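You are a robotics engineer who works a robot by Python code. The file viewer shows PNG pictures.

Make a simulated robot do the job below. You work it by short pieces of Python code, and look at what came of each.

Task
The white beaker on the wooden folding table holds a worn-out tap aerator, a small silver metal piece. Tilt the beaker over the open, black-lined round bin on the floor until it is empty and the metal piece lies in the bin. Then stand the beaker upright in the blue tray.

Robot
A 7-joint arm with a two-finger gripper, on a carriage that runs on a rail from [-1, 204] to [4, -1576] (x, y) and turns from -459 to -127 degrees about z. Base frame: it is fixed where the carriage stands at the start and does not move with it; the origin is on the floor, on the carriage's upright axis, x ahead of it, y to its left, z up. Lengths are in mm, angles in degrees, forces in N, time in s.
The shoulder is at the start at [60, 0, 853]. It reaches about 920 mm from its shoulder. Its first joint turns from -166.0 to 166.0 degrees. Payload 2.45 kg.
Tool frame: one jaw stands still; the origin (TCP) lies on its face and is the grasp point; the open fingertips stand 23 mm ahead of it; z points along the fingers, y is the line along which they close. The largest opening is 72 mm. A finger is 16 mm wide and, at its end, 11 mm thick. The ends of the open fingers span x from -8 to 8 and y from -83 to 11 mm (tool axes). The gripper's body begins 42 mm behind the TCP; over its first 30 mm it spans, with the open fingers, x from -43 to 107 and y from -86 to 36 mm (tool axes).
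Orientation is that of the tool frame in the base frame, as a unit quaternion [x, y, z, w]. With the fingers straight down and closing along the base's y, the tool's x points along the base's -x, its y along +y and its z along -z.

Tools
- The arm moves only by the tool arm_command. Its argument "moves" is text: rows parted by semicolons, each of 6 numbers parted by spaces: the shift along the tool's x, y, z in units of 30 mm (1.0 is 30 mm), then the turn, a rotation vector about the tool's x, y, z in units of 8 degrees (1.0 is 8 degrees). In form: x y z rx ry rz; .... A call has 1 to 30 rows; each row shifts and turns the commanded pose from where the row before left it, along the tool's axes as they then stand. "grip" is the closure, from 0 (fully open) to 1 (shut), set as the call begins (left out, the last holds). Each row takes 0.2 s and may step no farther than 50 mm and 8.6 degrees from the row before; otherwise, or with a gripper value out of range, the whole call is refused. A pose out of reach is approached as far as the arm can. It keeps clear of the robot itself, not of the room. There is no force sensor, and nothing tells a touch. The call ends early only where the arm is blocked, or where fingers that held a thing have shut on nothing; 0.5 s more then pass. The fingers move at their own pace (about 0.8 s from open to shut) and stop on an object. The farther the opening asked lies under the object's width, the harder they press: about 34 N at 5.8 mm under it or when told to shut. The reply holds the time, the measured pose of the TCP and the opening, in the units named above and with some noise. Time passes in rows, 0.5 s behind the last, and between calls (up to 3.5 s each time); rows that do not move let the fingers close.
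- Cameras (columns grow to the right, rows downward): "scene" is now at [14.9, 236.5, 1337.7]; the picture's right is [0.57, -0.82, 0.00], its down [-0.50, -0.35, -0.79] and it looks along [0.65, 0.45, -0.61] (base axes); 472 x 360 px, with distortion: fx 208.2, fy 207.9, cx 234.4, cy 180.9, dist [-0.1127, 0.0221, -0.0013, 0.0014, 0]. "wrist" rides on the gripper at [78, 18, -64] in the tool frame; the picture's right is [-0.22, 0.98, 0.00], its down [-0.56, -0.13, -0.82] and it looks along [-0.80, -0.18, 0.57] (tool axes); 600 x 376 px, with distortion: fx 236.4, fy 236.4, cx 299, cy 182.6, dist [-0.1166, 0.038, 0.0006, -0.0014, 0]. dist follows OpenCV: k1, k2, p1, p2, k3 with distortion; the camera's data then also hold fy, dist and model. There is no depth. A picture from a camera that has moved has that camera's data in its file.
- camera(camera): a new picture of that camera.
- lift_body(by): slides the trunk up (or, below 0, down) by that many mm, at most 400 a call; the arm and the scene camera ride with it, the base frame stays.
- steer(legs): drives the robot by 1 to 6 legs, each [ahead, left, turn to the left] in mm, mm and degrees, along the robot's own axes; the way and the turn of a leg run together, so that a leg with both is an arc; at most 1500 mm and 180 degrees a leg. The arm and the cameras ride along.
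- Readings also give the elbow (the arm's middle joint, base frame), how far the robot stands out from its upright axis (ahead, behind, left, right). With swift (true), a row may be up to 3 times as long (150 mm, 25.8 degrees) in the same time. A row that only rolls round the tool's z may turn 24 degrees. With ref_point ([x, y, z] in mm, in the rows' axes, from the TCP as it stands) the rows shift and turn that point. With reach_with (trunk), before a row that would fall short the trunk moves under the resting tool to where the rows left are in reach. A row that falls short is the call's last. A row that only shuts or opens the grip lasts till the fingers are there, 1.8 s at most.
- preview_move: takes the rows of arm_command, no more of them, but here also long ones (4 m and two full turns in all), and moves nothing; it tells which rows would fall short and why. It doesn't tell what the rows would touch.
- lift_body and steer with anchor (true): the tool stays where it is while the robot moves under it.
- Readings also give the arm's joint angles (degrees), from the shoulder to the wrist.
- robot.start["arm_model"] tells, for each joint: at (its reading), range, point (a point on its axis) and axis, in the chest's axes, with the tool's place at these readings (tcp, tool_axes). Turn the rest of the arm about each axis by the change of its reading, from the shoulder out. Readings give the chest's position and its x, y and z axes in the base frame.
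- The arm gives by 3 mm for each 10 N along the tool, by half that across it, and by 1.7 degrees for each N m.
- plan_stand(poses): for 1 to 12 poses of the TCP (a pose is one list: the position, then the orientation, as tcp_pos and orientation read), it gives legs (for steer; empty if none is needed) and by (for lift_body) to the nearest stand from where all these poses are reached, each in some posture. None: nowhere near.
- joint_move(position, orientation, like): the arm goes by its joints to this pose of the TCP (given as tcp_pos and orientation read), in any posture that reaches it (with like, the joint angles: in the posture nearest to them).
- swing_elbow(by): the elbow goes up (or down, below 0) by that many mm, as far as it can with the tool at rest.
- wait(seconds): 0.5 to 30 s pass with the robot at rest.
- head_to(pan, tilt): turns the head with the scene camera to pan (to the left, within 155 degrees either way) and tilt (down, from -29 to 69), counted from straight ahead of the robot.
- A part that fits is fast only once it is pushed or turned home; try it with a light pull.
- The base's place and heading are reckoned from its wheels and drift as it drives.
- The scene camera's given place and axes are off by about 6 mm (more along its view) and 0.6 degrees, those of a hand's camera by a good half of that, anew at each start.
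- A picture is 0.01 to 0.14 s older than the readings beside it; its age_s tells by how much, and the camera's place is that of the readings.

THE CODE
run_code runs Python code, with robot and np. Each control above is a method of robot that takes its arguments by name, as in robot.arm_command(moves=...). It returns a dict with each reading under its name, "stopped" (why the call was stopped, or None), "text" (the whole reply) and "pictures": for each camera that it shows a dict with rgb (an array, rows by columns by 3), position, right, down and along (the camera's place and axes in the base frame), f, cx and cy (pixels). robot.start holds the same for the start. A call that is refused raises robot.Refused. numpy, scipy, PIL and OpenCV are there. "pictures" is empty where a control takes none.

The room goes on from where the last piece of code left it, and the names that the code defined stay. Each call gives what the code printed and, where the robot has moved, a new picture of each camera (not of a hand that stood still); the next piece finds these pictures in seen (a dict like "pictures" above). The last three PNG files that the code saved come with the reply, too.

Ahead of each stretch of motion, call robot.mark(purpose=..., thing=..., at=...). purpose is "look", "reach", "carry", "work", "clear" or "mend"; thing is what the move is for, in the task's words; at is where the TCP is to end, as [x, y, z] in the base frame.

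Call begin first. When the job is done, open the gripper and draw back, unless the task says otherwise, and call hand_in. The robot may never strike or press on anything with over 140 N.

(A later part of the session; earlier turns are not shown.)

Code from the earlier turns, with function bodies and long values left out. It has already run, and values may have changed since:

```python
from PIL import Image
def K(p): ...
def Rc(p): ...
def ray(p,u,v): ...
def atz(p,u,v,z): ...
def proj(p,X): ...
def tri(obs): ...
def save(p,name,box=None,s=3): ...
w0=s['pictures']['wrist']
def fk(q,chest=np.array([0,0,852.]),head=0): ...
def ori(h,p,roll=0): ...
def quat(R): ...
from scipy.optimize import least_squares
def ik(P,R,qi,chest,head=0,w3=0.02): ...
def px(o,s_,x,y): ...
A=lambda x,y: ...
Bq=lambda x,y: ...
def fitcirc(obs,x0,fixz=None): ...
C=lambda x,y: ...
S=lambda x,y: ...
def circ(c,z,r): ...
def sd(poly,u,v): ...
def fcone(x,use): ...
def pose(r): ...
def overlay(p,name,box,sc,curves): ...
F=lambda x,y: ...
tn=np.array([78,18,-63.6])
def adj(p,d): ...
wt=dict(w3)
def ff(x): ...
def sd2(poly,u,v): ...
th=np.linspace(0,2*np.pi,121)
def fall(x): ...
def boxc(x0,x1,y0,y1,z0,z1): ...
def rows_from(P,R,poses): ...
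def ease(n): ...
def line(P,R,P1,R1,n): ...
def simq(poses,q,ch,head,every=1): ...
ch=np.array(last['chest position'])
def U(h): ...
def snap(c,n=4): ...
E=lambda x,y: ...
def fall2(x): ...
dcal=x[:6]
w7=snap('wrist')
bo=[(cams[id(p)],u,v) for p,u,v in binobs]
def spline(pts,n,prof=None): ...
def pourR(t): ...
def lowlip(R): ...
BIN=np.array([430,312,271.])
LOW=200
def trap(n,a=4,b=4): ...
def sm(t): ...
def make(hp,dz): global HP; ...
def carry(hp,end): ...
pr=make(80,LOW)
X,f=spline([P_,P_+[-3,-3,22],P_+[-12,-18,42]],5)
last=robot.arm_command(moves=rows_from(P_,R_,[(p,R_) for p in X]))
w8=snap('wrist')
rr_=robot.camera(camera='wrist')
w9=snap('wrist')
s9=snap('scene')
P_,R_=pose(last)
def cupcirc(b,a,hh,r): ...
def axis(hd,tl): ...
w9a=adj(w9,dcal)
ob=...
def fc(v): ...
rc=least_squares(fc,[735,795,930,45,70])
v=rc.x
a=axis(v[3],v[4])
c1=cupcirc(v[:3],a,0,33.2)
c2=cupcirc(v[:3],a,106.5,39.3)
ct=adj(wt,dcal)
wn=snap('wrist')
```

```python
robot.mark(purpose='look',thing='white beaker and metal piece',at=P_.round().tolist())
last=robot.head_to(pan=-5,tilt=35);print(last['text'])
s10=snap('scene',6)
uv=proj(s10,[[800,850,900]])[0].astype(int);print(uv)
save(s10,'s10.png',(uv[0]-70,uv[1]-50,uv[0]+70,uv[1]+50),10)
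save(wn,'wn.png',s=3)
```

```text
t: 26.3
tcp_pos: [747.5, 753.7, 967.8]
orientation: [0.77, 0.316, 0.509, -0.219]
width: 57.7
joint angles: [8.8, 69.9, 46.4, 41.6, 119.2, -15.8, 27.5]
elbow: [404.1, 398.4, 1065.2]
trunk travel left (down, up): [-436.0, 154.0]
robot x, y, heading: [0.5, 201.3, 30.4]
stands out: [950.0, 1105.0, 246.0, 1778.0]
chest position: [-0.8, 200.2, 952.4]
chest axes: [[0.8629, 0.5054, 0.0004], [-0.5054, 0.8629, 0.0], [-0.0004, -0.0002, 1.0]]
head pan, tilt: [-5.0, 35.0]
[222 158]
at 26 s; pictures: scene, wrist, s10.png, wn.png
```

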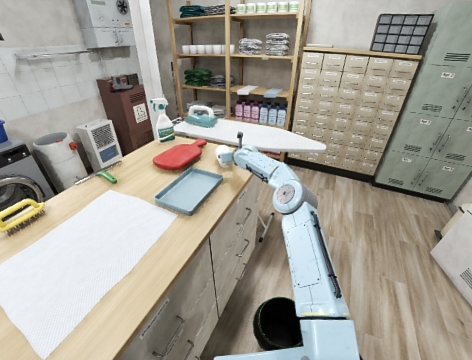

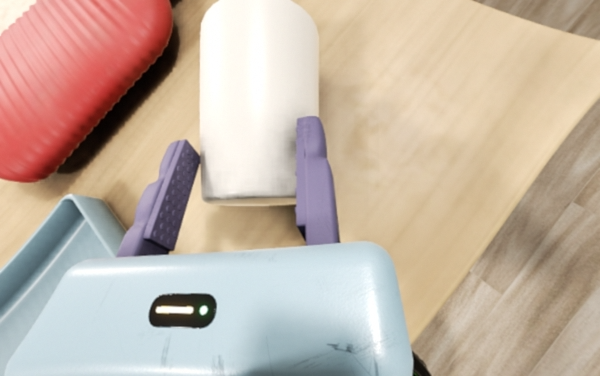

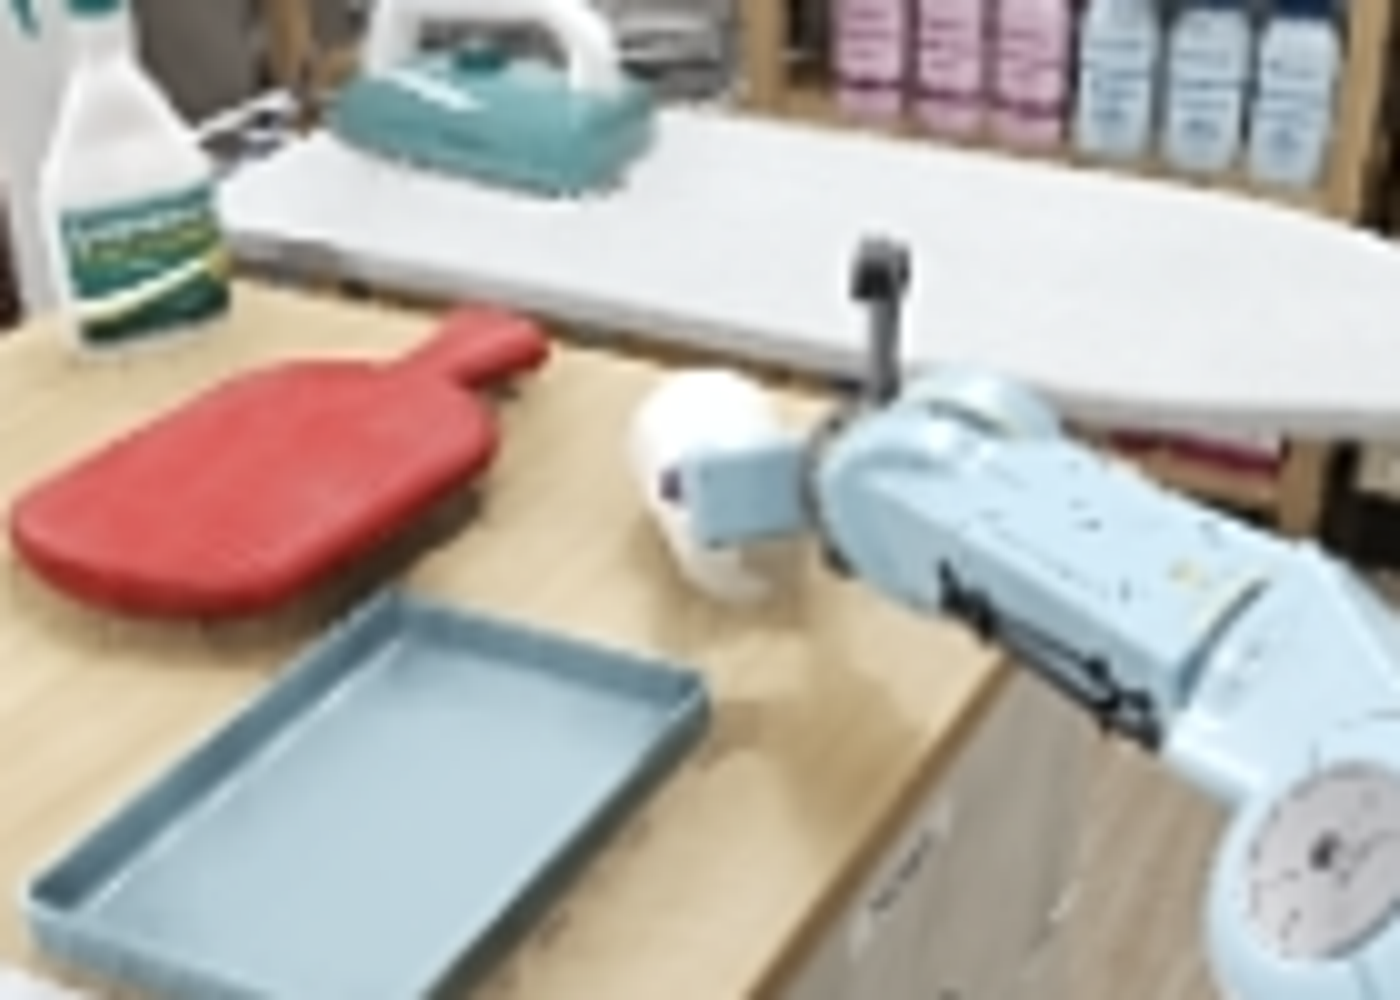

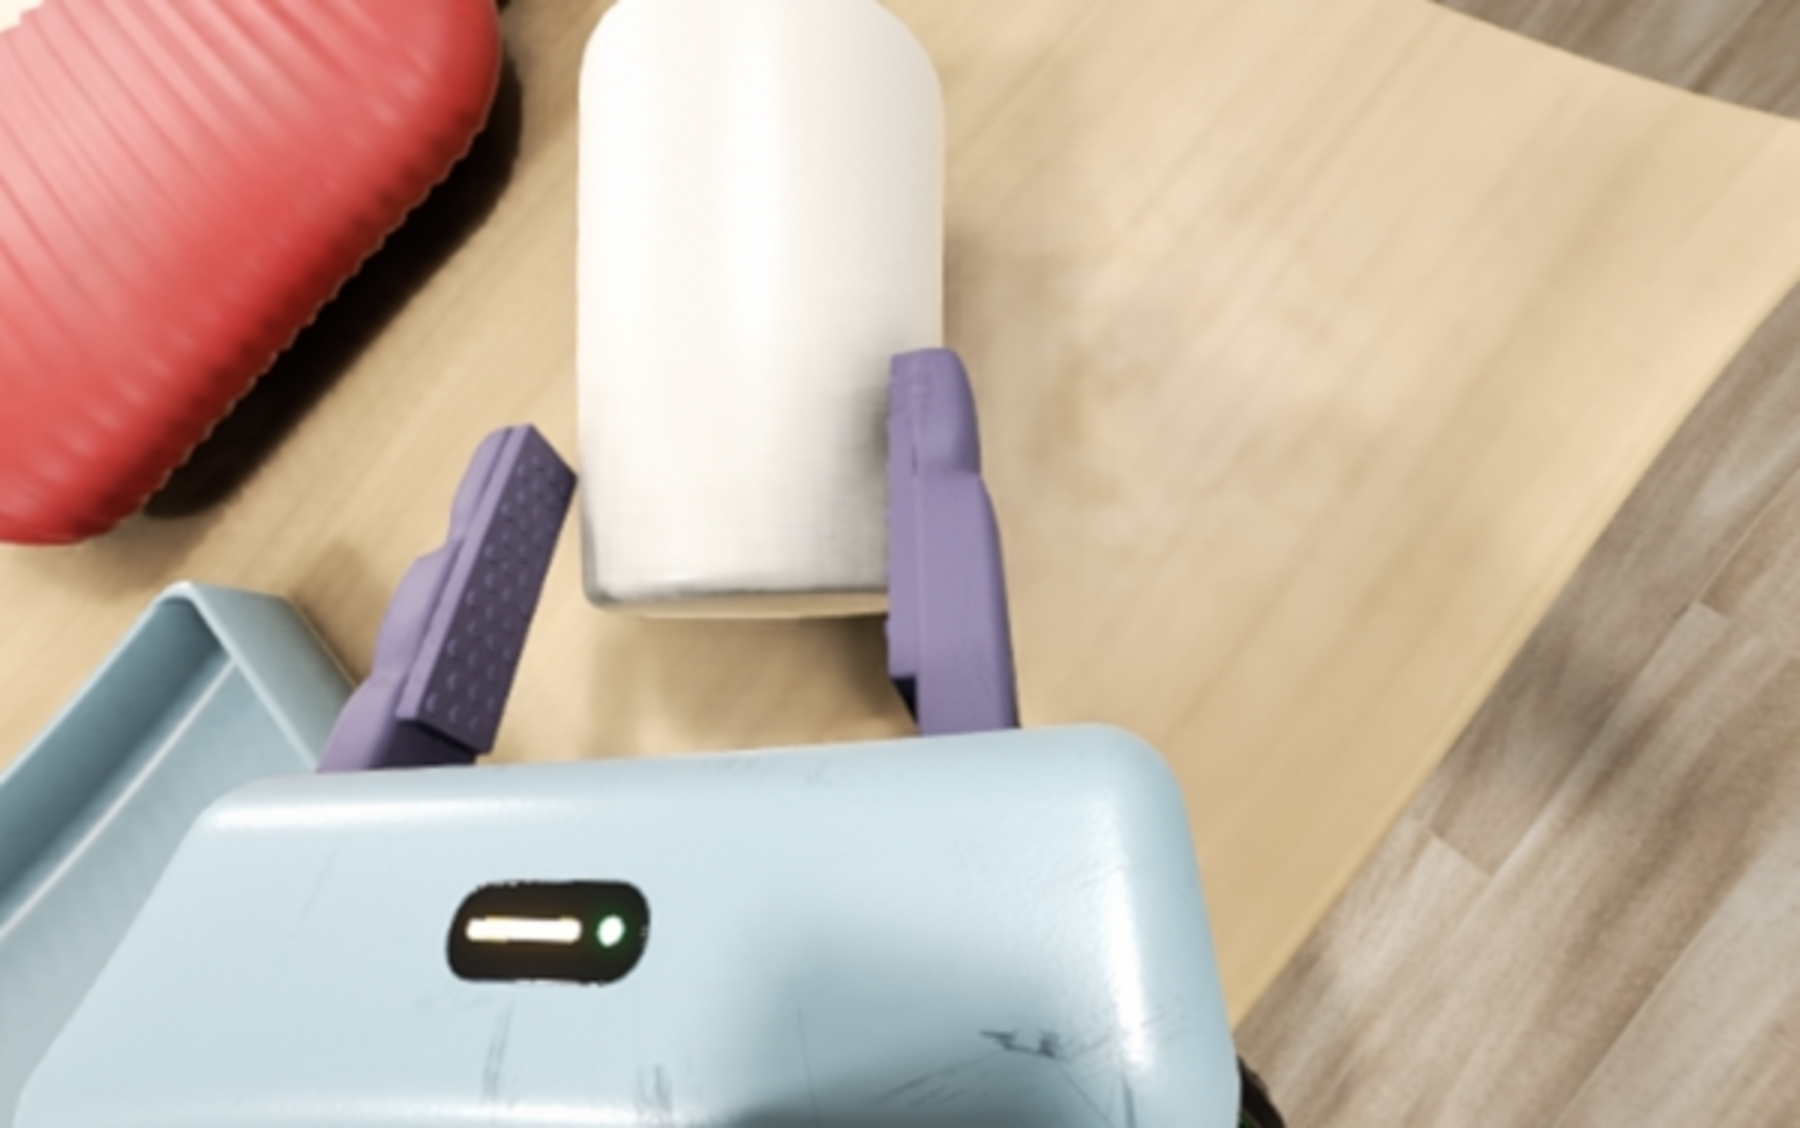

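```python
robot.mark(purpose='mend',thing='white beaker',at=[753,754,941])
last=robot.arm_command(moves='0 0 0 0 0 0',grip=0);print(last['text'])
w11=snap('wrist');save(w11,'w11.png',(100,0,400,270),4)
```

```text
t: 27.0
tcp_pos: [746.2, 754.3, 965.3]
orientation: [0.77, 0.319, 0.51, -0.211]
width: 71.4
joint angles: [8.5, 69.8, 45.5, 41.8, 118.7, -15.7, 27.9]
elbow: [402.5, 403.0, 1067.6]
joints allow a turn about the tool's z of: [170.0, -210.0]
trunk travel left (down, up): [-436.0, 154.0]
robot x, y, heading: [0.5, 201.2, 30.4]
stands out: [951.0, 1105.0, 246.0, 1778.0]
chest position: [-0.4, 200.3, 952.3]
chest axes: [[0.8629, 0.5053, 0.0], [-0.5053, 0.8629, 0.0], [0.0, 0.0, 1.0]]
head pan, tilt: [-5.0, 35.0]
at 27 s; pictures: scene, wrist, w11.png
```

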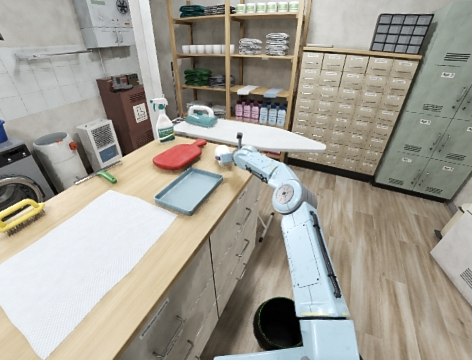

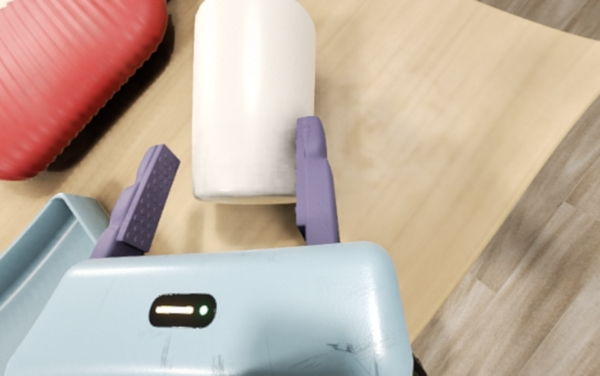

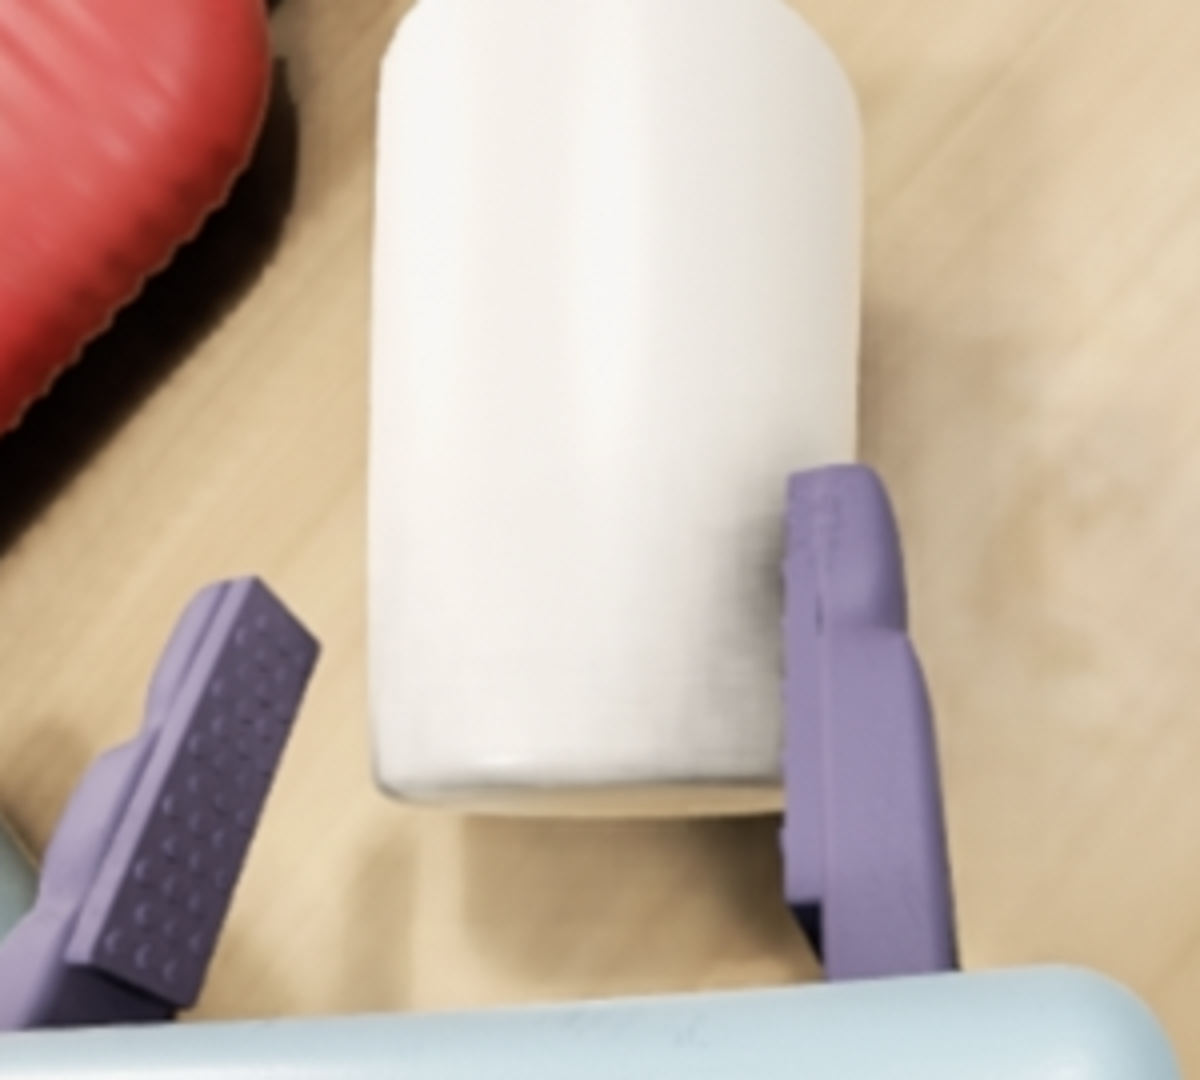

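```python
def fitcup(p,ob,v0):
    pa=adj(p,dcal)
    def fc(v):
        a=axis(v[3],v[4]);pl=np.vstack([proj(pa,cupcirc(v[:3],a,hh,33.2+6.1*hh/106.5)) for hh in (0,35,70,106.5)])
        return [sd2(pl,*o) for o in ob]
    rc=least_squares(fc,v0);v=rc.x;a=axis(v[3],v[4])
    print('cup',v,'res',np.abs(rc.fun).max().round(1),'lowest',cupcirc(v[:3],a,0,33.2)[:,2].min().round(1),cupcirc(v[:3],a,106.5,39.3)[:,2].min().round(1))
    Rt=Rc(pa)@Rc(ct).T;Pt=pa['position']-Rt@ct['position']
    print('in tool',Rt.T@(v[:3]-Pt),Rt.T@a);return v,Rt.T@(v[:3]-Pt),Rt.T@a
P_,R_=pose(last)
ob=[px((100,0),4,*q) for q in [(418,3),(385,55),(378,130),(372,300),(369,500),(370,650),(377,780),(430,808),(600,818),(760,813),(857,440),(862,300),(863,140),(835,55),(788,4)]]
v,bt,at_=fitcup(w11,ob,rc.x)
pv=P_+R_@(bt+22*at_);aw=R_@at_;hc=np.degrees(np.arctan2(aw[1],aw[0]))
R2=ori(hc,23);P2=pv-R2@[0,-36,11.5];print(hc,P2)
ps=line(P_,R_,P2,R2,5);mv=rows_from(P_,R_,ps);print(robot.preview_move(moves=mv)['text'])
assert abs(P2[2]-941)<4 and np.linalg.norm(P2[:2]-P_[:2])<12
robot.mark(purpose='mend',thing='white beaker',at=P2.round().tolist())
last=robot.arm_command(moves=mv,grip=0);print(last['text'])
w12=snap('wrist');save(w12,'w12.png',(100,0,400,270),4)
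```

```text
cup [717.807 773.146 934.492  41.469  87.379] res 1.0 lowest 901.3 900.1
in tool [-31.016 -32.932   6.577] [0.432 0.066 0.899]
41.210613998381106 [750.934 753.724 939.692]
rows 5 max step 7.7 1.1
every row is in reach
t: 28.4
tcp_pos: [751.5, 755.6, 942.3]
orientation: [0.78, 0.294, 0.517, -0.195]
width: 71.4
joint angles: [4.5, 69.4, 32.6, 41.7, 115.2, -11.3, 41.1]
elbow: [393.3, 420.2, 1064.8]
joints allow a turn about the tool's z of: [160.0, -220.0]
trunk travel left (down, up): [-436.0, 154.0]
robot x, y, heading: [0.5, 201.3, 30.4]
stands out: [955.0, 1105.0, 246.0, 1778.0]
chest position: [-0.5, 200.4, 952.4]
chest axes: [[0.8629, 0.5054, 0.0], [-0.5054, 0.8629, -0.0001], [0.0, 0.0001, 1.0]]
head pan, tilt: [-5.0, 35.0]
at 28 s; pictures: scene, wrist, w12.png
```

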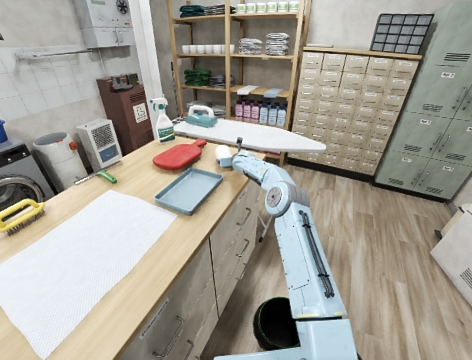

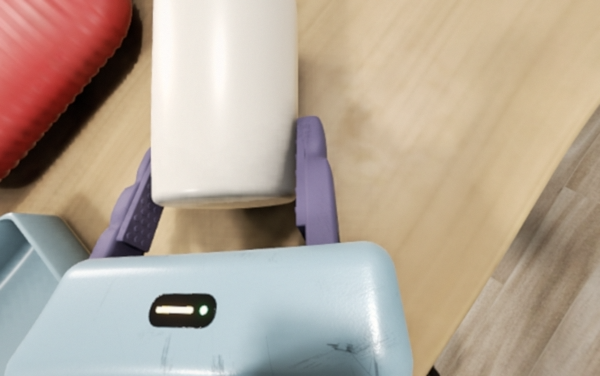

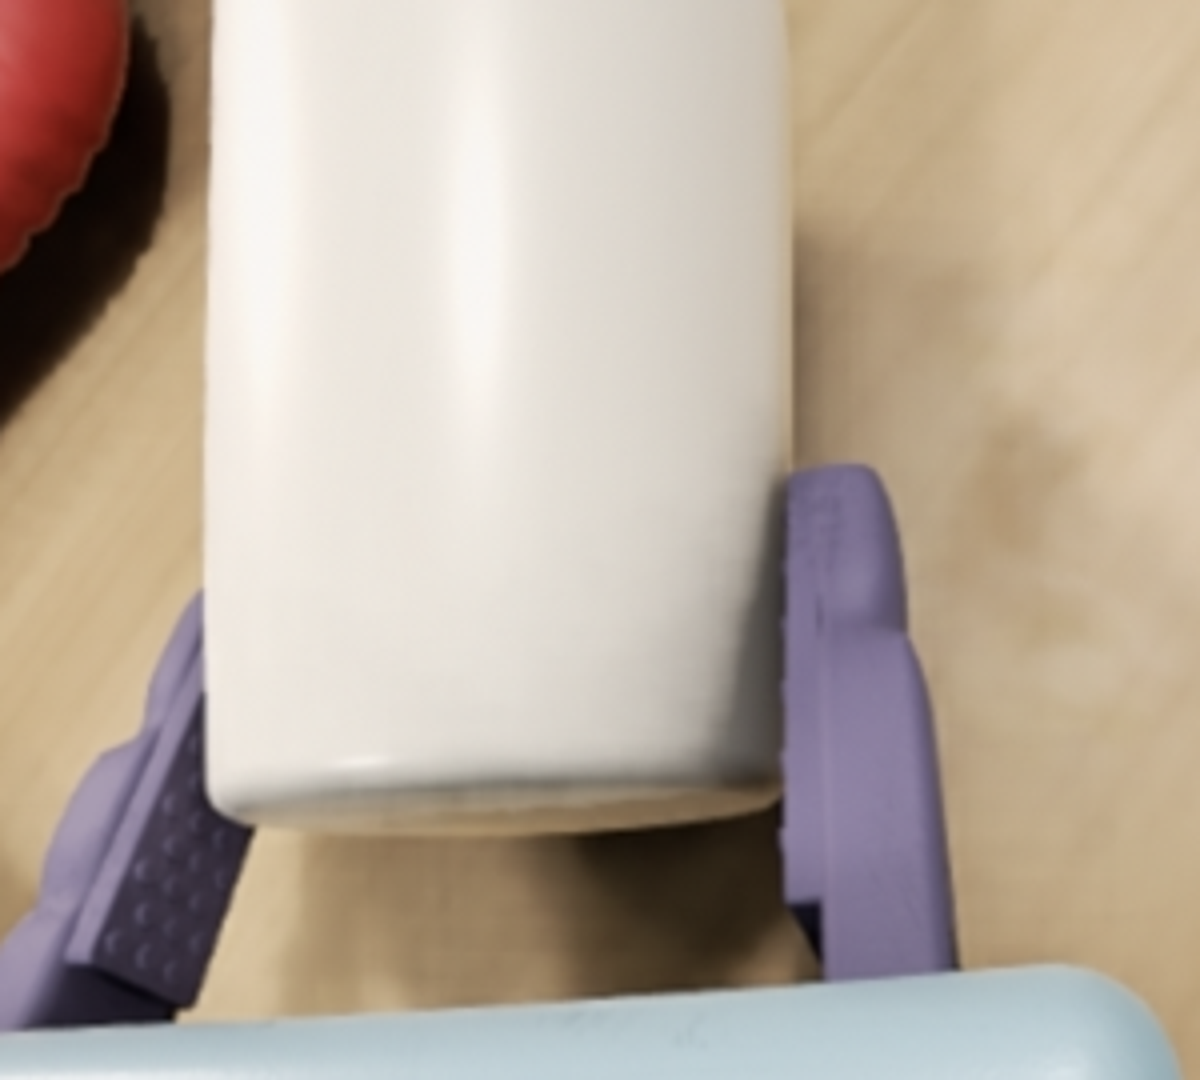

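```python
ob=[px((100,0),4,*q) for q in [(213,20),(210,150),(207,300),(204,500),(204,650),(208,790),(260,826),(500,836),(700,818),(765,805),(792,440),(793,300),(793,160),(785,10)]]
v,bt,at_=fitcup(w12,ob,v)
for hh in (10,22,30,35,40):print(hh,bt+hh*at_)
print(w12['position'],pose(last)[0]+pose(last)[1]@tn)
```

```text
cup [719.525 776.12  933.642  39.776  87.84 ] res 0.8 lowest 900.5 898.4
in tool [-10.838 -36.881  -6.043] [0.425 0.027 0.905]
10 [ -6.586 -36.611   3.003]
22 [ -1.484 -36.286  13.859]
30 [  1.918 -36.07   21.096]
35 [  4.044 -35.935  25.62 ]
40 [  6.169 -35.8    30.143]
[ 742.2  722.7 1037.8] [ 742.215  723.448 1038.907]
at 28 s; pictures: none, as the robot has not moved
```

```python
last=robot.arm_command(moves='0 0 0 0 0 0',grip=1);print(last['t'],last['width'],last['tcp_pos'])
w13=snap('wrist',1)
P_,R_=pose(last)
pv=P_+R_@[0,-35,11.5];R2=ori(hc,12);P2=pv+[0,0,12]-R2@[0,-35,11.5]
robot.mark(purpose='mend',thing='white beaker',at=P2.round().tolist())
last=robot.arm_command(moves=rows_from(P_,R_,line(P_,R_,P2,R2,5)),grip=1);print(last['text'])
w14=snap('wrist')
Image.fromarray(np.hstack([w13['rgb'][:280,100:400],w14['rgb'][:280,100:400]])).resize((1500,700),Image.BICUBIC).save('cmp.png')
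```

```text
29.2 69.9 [751.2, 753.9, 941.0]
rows 5 max step 3.0 3.3
t: 30.8
tcp_pos: [751.7, 754.0, 951.2]
orientation: [0.728, 0.275, 0.589, -0.22]
width: 69.9
joint angles: [-14.3, 67.2, -25.1, 48.8, 138.2, 21.5, 50.7]
elbow: [338.8, 491.0, 1077.7]
joints allow a turn about the tool's z of: [170.0, -310.0]
trunk travel left (down, up): [-436.0, 154.0]
robot x, y, heading: [0.5, 201.2, 30.4]
stands out: [954.0, 1105.0, 246.0, 1778.0]
chest position: [-0.4, 200.4, 952.2]
chest axes: [[0.8629, 0.5054, -0.0001], [-0.5054, 0.8629, -0.0001], [0.0, 0.0001, 1.0]]
head pan, tilt: [-5.0, 35.0]
at 31 s; pictures: scene, wrist, cmp.png
```

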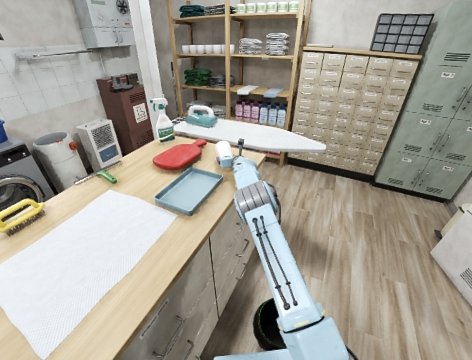

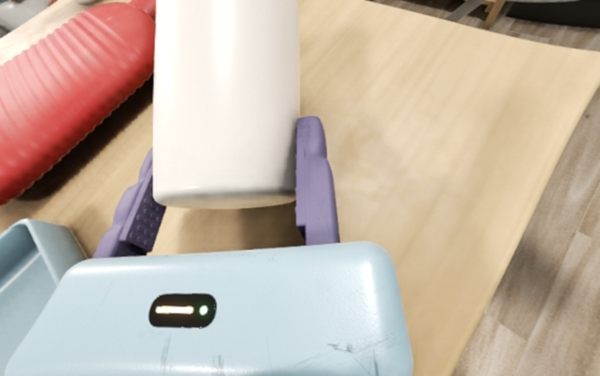

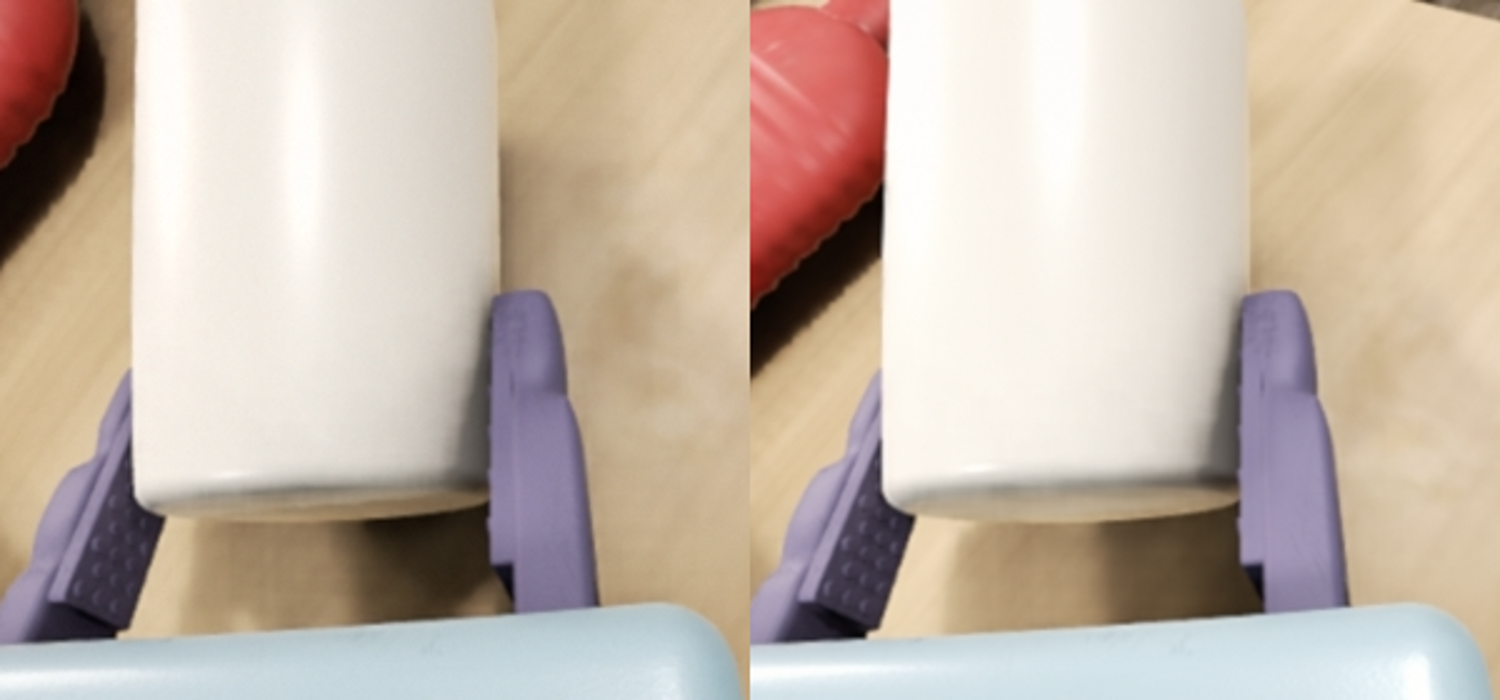

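```python
P_,R_=pose(last);GP=np.array([0,-35,11.5])
pv=P_+R_@GP
X,f=spline([pv,pv+[-8,-12,40],[695,705,1005]],8)
ps=[]
for p,t in zip(X,f):
    R=ori(hc+(50-hc)*t,12-17*t);ps.append((p-R@GP,R))
mv=rows_from(P_,R_,ps);print(robot.preview_move(moves=mv)['text'])
robot.mark(purpose='carry',thing='white beaker',at=[450,260,430])
last=robot.arm_command(moves=mv,grip=1);print(last['text'])
w15=snap('wrist');s15=snap('scene',6)
uv=proj(s15,[[800,850,900]])[0].astype(int)
save(s15,'s15.png',(uv[0]-70,uv[1]-50,uv[0]+70,uv[1]+50),10)
```

```text
rows 8 max step 19.8 3.5
every row is in reach
t: 32.8
tcp_pos: [714.1, 672.8, 1004.0]
orientation: [0.614, 0.281, 0.669, -0.31]
width: 69.9
joint angles: [-16.8, 58.0, -34.0, 75.8, 141.8, 65.6, 25.7]
elbow: [314.3, 481.7, 1141.0]
joints allow a turn about the tool's z of: [250.0, -240.0]
trunk travel left (down, up): [-436.0, 154.0]
robot x, y, heading: [0.5, 201.2, 30.4]
stands out: [881.0, 1105.0, 246.0, 1778.0]
chest position: [-0.4, 200.3, 952.3]
chest axes: [[0.8629, 0.5054, 0.0], [-0.5054, 0.8629, 0.0001], [0.0, -0.0001, 1.0]]
head pan, tilt: [-5.0, 35.0]
at 33 s; pictures: scene, wrist, s15.png
```

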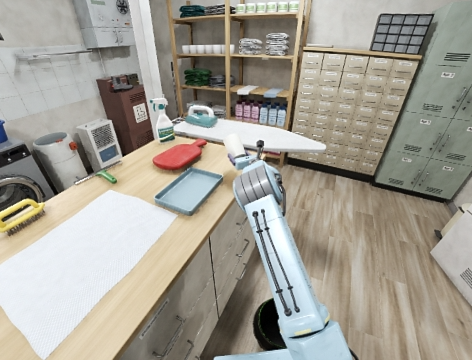

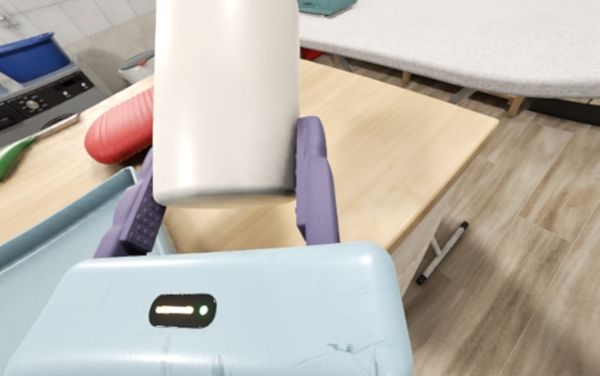

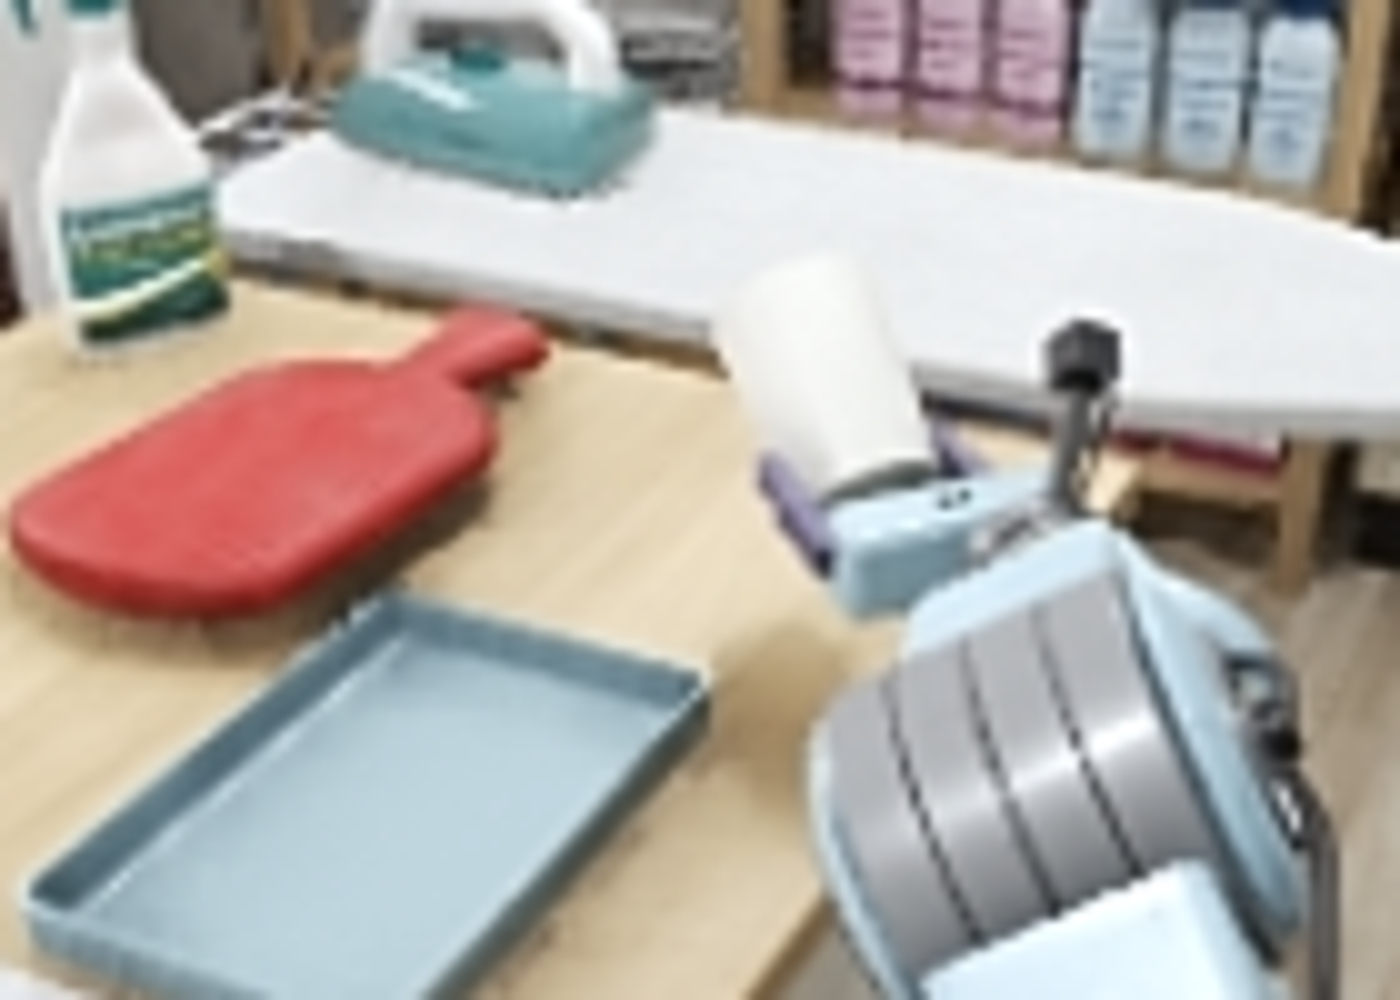

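```python
P_,R_=pose(last)
CB=np.array([-10.8,-35.3,-6]);UP=np.array([.425,0,.905]);CR=CB+106.5*UP;LIP=CR+39*np.array([-.905,0,.425])
HP=80
lipxy=BIN-25*U(HP)
def pourpose(p):
    R=ori(HP,p);zw=478-289*np.sin(np.radians(p));zl=322+25*np.logaddexp(0,(zw-322)/25)
    return np.r_[lipxy[:2],zl]-R@LIP,R
Pe,Re=pourpose(0);ge=Pe+Re@GP;g0=P_+R_@GP
X,f=spline([g0,[665,570,1005],[570,370,920],ge+[25,25,140],ge],23,trap(23,4,5))
ca=[]
for p,t in zip(X,f):
    R=ori(50+(HP-50)*sm(t),-5+5*t);ca.append((p-R@GP,R))
po=[pourpose(80*t) for t in trap(20,2,3)]
pvw=robot.preview_move(moves=rows_from(P_,R_,ca+po[2::3]+po[-1:]));print(pvw['text'])
simq(ca+po,last['joint angles'],ch,30.4,3)
for p,R in ca[::2]:
    c=np.vstack([cupcirc(p+R@CB,R@UP,0,33),cupcirc(p+R@CB,R@UP,106.5,39)]);print(c[:,1].max().round(),c[:,2].min().round(),end=' | ')
print(atz(w0,100,125,0))
```

```text
rows 30 max step 45.5 13.7
every row is in reach
0 [ 713.  667. 1004.] [  2.  53.  -0.  77. 136.  57.   7.] 0.0 wrist [597. 529. 988.] elbow [ 356.  397. 1166.]
3 [691. 585. 997.] [  8.  47.  -0.  91. 127.  69.   3.] 0.0 wrist [577. 444. 983.] elbow [ 351.  352. 1200.]
6 [646. 465. 956.] [ 21.  45.   0. 107. 106.  88.  -6.] 0.0 wrist [543. 316. 944.] elbow [ 360.  284. 1213.]
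9 [594. 368. 879.] [ 33.  52.   0. 114.  82. 105. -20.] 0.0 wrist [508. 208. 870.] elbow [ 392.  214. 1175.]
12 [542. 293. 780.] [ 45.  64.   0. 112.  60. 112. -33.] 0.0 wrist [478. 123. 774.] elbow [ 422.  137. 1095.]
15 [495. 234. 668.] [ 54.  79.  -0. 102.  45. 111. -38.] 0.0 wrist [450.  58. 664.] elbow [424.  70. 989.]
18 [457. 192. 549.] [ 61.  96.  -0.  85.  35. 110. -36.] 0.0 wrist [424.  13. 547.] elbow [397.  29. 872.]
21 [443. 177. 483.] [ 63. 106.  -0.  73.  31. 110. -34.] 0.0 wrist [411.  -2. 483.] elbow [371.  24. 806.]
24 [442. 176. 464.] [ 63. 106.  -0.  72.  34. 104. -31.] 0.0 wrist [411.  -2. 479.] elbow [369.  25. 802.]
27 [443. 181. 423.] [ 62. 106.  -0.  73.  44.  86. -24.] 0.0 wrist [413.  12. 480.] elbow [376.  34. 804.]
30 [445. 192. 398.] [ 58. 104.  -0.  78.  55.  67. -21.] 0.0 wrist [418.  41. 494.] elbow [394.  53. 820.]
33 [448. 208. 402.] [ 52.  98.  -0.  88.  71.  51. -22.] 0.0 wrist [426.  83. 532.] elbow [420.  85. 859.]
36 [451. 228. 415.] [ 44.  92.  -0.  96.  91.  36. -25.] 0.0 wrist [435. 137. 571.] elbow [444. 135. 898.]
39 [455. 251. 425.] [ 35.  88.  -0. 100. 115.  23. -32.] 0.0 wrist [446. 200. 599.] elbow [457. 199. 925.]
42 [457. 264. 428.] [ 30.  87.  -0. 101. 130.  16. -39.] 0.0 wrist [452. 233. 606.] elbow [459. 233. 933.]
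786.0 964.0 | 742.0 962.0 | 662.0 948.0 | 584.0 916.0 | 517.0 867.0 | 460.0 808.0 | 411.0 740.0 | 368.0 666.0 | 332.0 587.0 | 305.0 508.0 | 292.0 456.0 | 289.0 438.0 | [  688.891 -1139.837     0.   ]
at 33 s; pictures: scene, wrist
```

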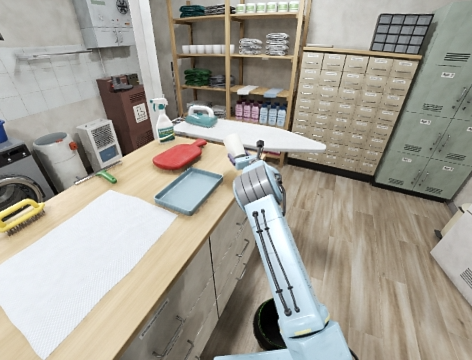

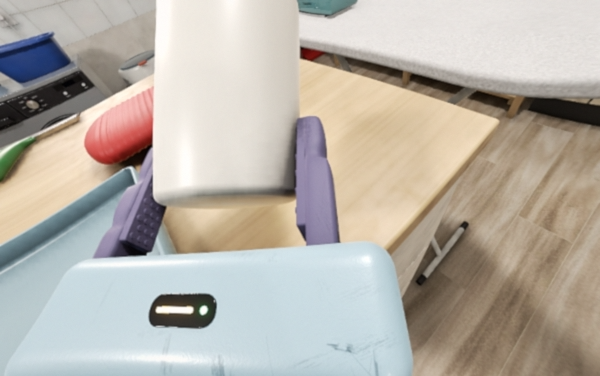

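```python
robot.mark(purpose='carry',thing='white beaker',at=Pe.round().tolist())
last=robot.arm_command(moves=rows_from(P_,R_,ca),grip=1);print(last['text'],last['stopped'])
last=robot.head_to(pan=-35,tilt=62);print(last['width'])
w16=snap('wrist');s16=snap('scene',6)
overlay(adj(w16,dcal),'w16.png',(0,0,600,376),2,[circ(BIN,271,122)])
uv=proj(s16,[BIN])[0].astype(int);bb=(uv[0]-50,uv[1]-45,uv[0]+80,uv[1]+55)
save(s16,'s16.png',bb,10)
```

```text
rows 23 max step 45.5 2.4
t: 37.6
tcp_pos: [446.3, 174.4, 477.3]
orientation: [0.542, 0.454, 0.542, -0.454]
width: 69.9
joint angles: [51.8, 108.3, -15.2, 70.2, 35.1, 131.9, -49.2]
elbow: [399.1, 83.4, 791.7]
joints allow a turn about the tool's z of: [240.0, -180.0]
trunk travel left (down, up): [-436.0, 154.0]
robot x, y, heading: [0.5, 201.2, 30.4]
stands out: [395.0, 1105.0, 246.0, 1778.0]
chest position: [-0.4, 200.3, 952.6]
chest axes: [[0.8629, 0.5054, 0.0], [-0.5054, 0.8629, 0.0001], [0.0001, 0.0, 1.0]]
head pan, tilt: [-5.0, 35.0] None
69.9
at 39 s; pictures: scene, wrist, w16.png, s16.png
```

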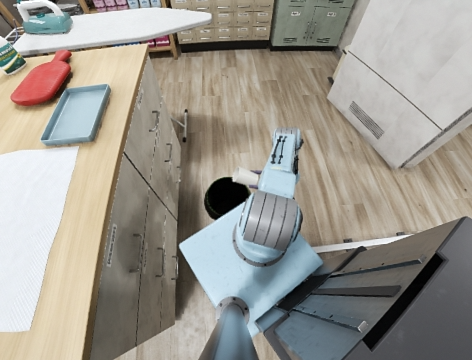

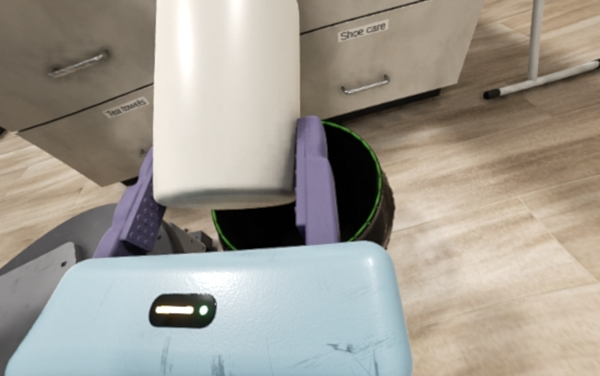

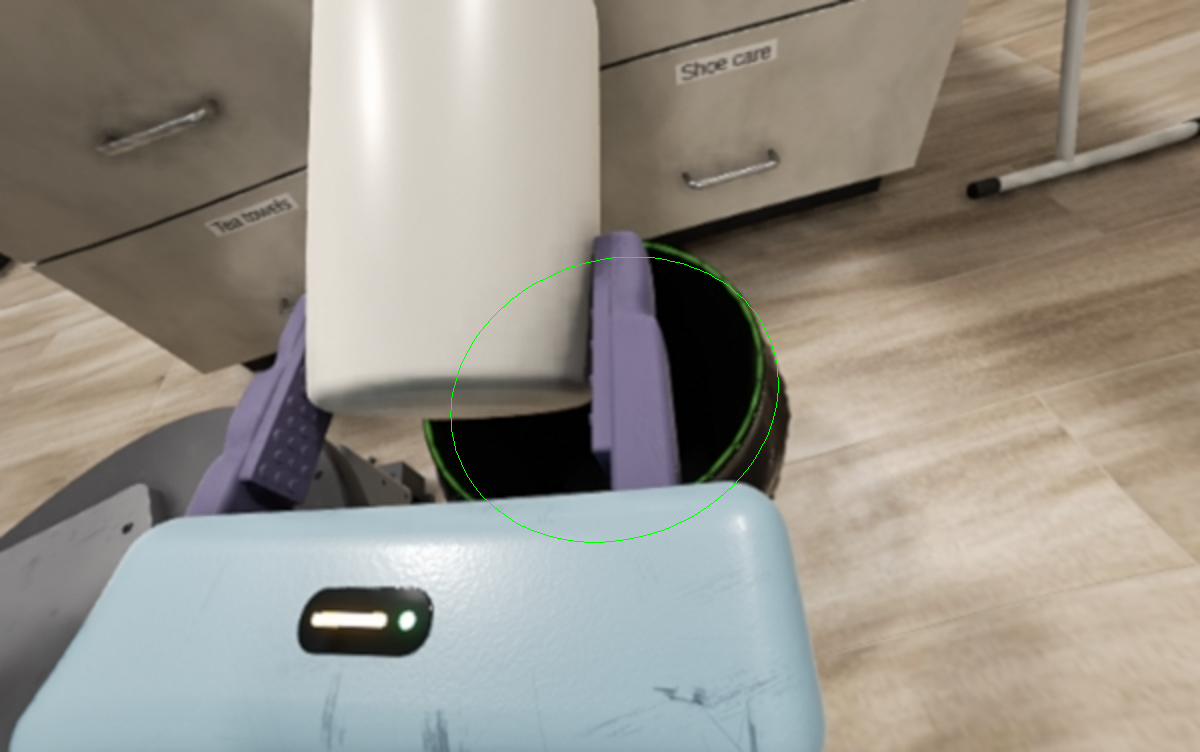

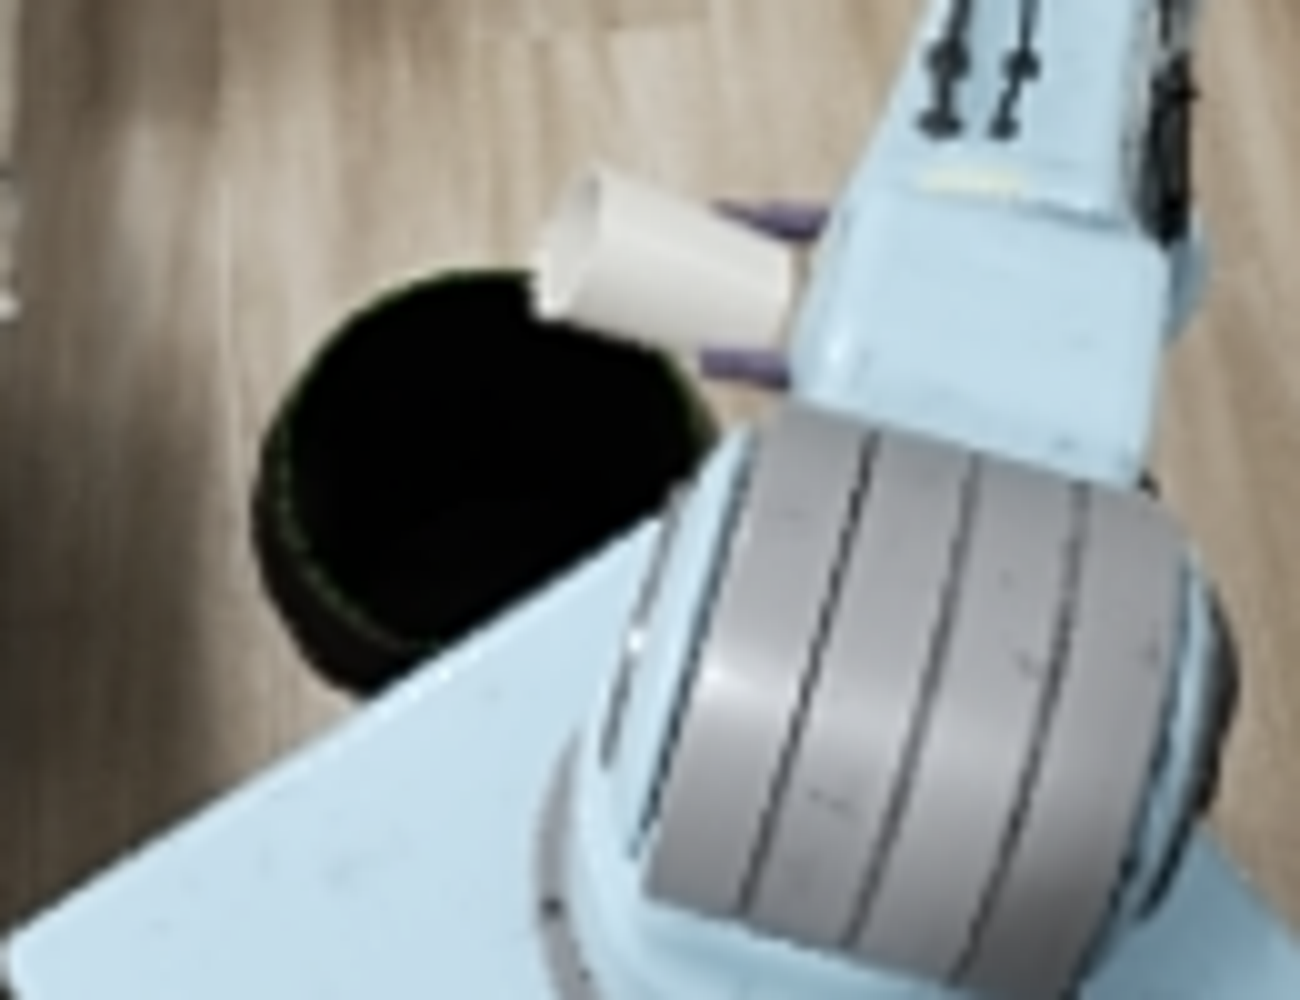

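```python
w16a=adj(w16,dcal)
o16=[(w16a,)+px((0,0),2,*q) for q in [(648,243),(700,263),(742,305),(760,360),(750,420),(710,476),(427,425),(440,468),(465,496)]]
bx,res=fitcirc(o16*3+bo,[420,315,275,122]);print(bx,res[:9])
BIN=bx[:3].copy();assert np.linalg.norm(BIN-[425,315,275])<30
lipxy=BIN-25*U(HP);Z0=BIN[2]+50
def pourpose(p):
    R=ori(HP,p);zw=478-289*np.sin(np.radians(p));zl=Z0+25*np.logaddexp(0,(zw-Z0)/25)
    return np.r_[lipxy[:2],zl]-R@LIP,R
P_,R_=pose(last);off=P_-pourpose(0)[0]
po=[]
for t in trap(20,2,3):
    p,R=pourpose(80*t);po.append((p+off*(1-sm(t/.25)),R))
po+=[po[-1]]*3
mv=rows_from(P_,R_,po);pv_=robot.preview_move(moves=mv)['text'];print(pv_);assert pv_.startswith('every')
robot.mark(purpose='work',thing='white beaker, tilted over the bin',at=po[-1][0].round().tolist())
last=robot.arm_command(moves=mv,grip=1);print(last['text'],last['stopped'])
w17=snap('wrist');s17=snap('scene',6)
def gam(p,g=.5):
    q=dict(p);q['rgb']=(255*(p['rgb']/255.)**g).astype('uint8');return q
save(gam(w17),'w17.png',s=2);save(gam(s17),'s17.png',bb,10)
```

```text
[419.126 315.322 291.512 120.365] [ 0.98  -0.864 -1.742 -0.546  0.952  1.382  0.846  2.472  1.755]
rows 23 max step 14.6 4.6
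every row is in reach
t: 43.6
tcp_pos: [445.5, 267.1, 446.6]
orientation: [0.762, 0.642, 0.067, -0.054]
width: 69.9
joint angles: [-11.8, 102.8, -45.1, 105.5, 103.8, 73.1, -1.8]
elbow: [358.0, 474.4, 834.5]
joints allow a turn about the tool's z of: [250.0, -170.0]
trunk travel left (down, up): [-436.0, 154.0]
robot x, y, heading: [0.5, 201.2, 30.4]
stands out: [522.0, 1105.0, 246.0, 1778.0]
chest position: [-0.4, 200.4, 952.4]
chest axes: [[0.8629, 0.5054, 0.0], [-0.5054, 0.8629, 0.0], [0.0, 0.0, 1.0]]
head pan, tilt: [-34.9, 62.0] None
at 44 s; pictures: scene, wrist, w17.png, s17.png
```

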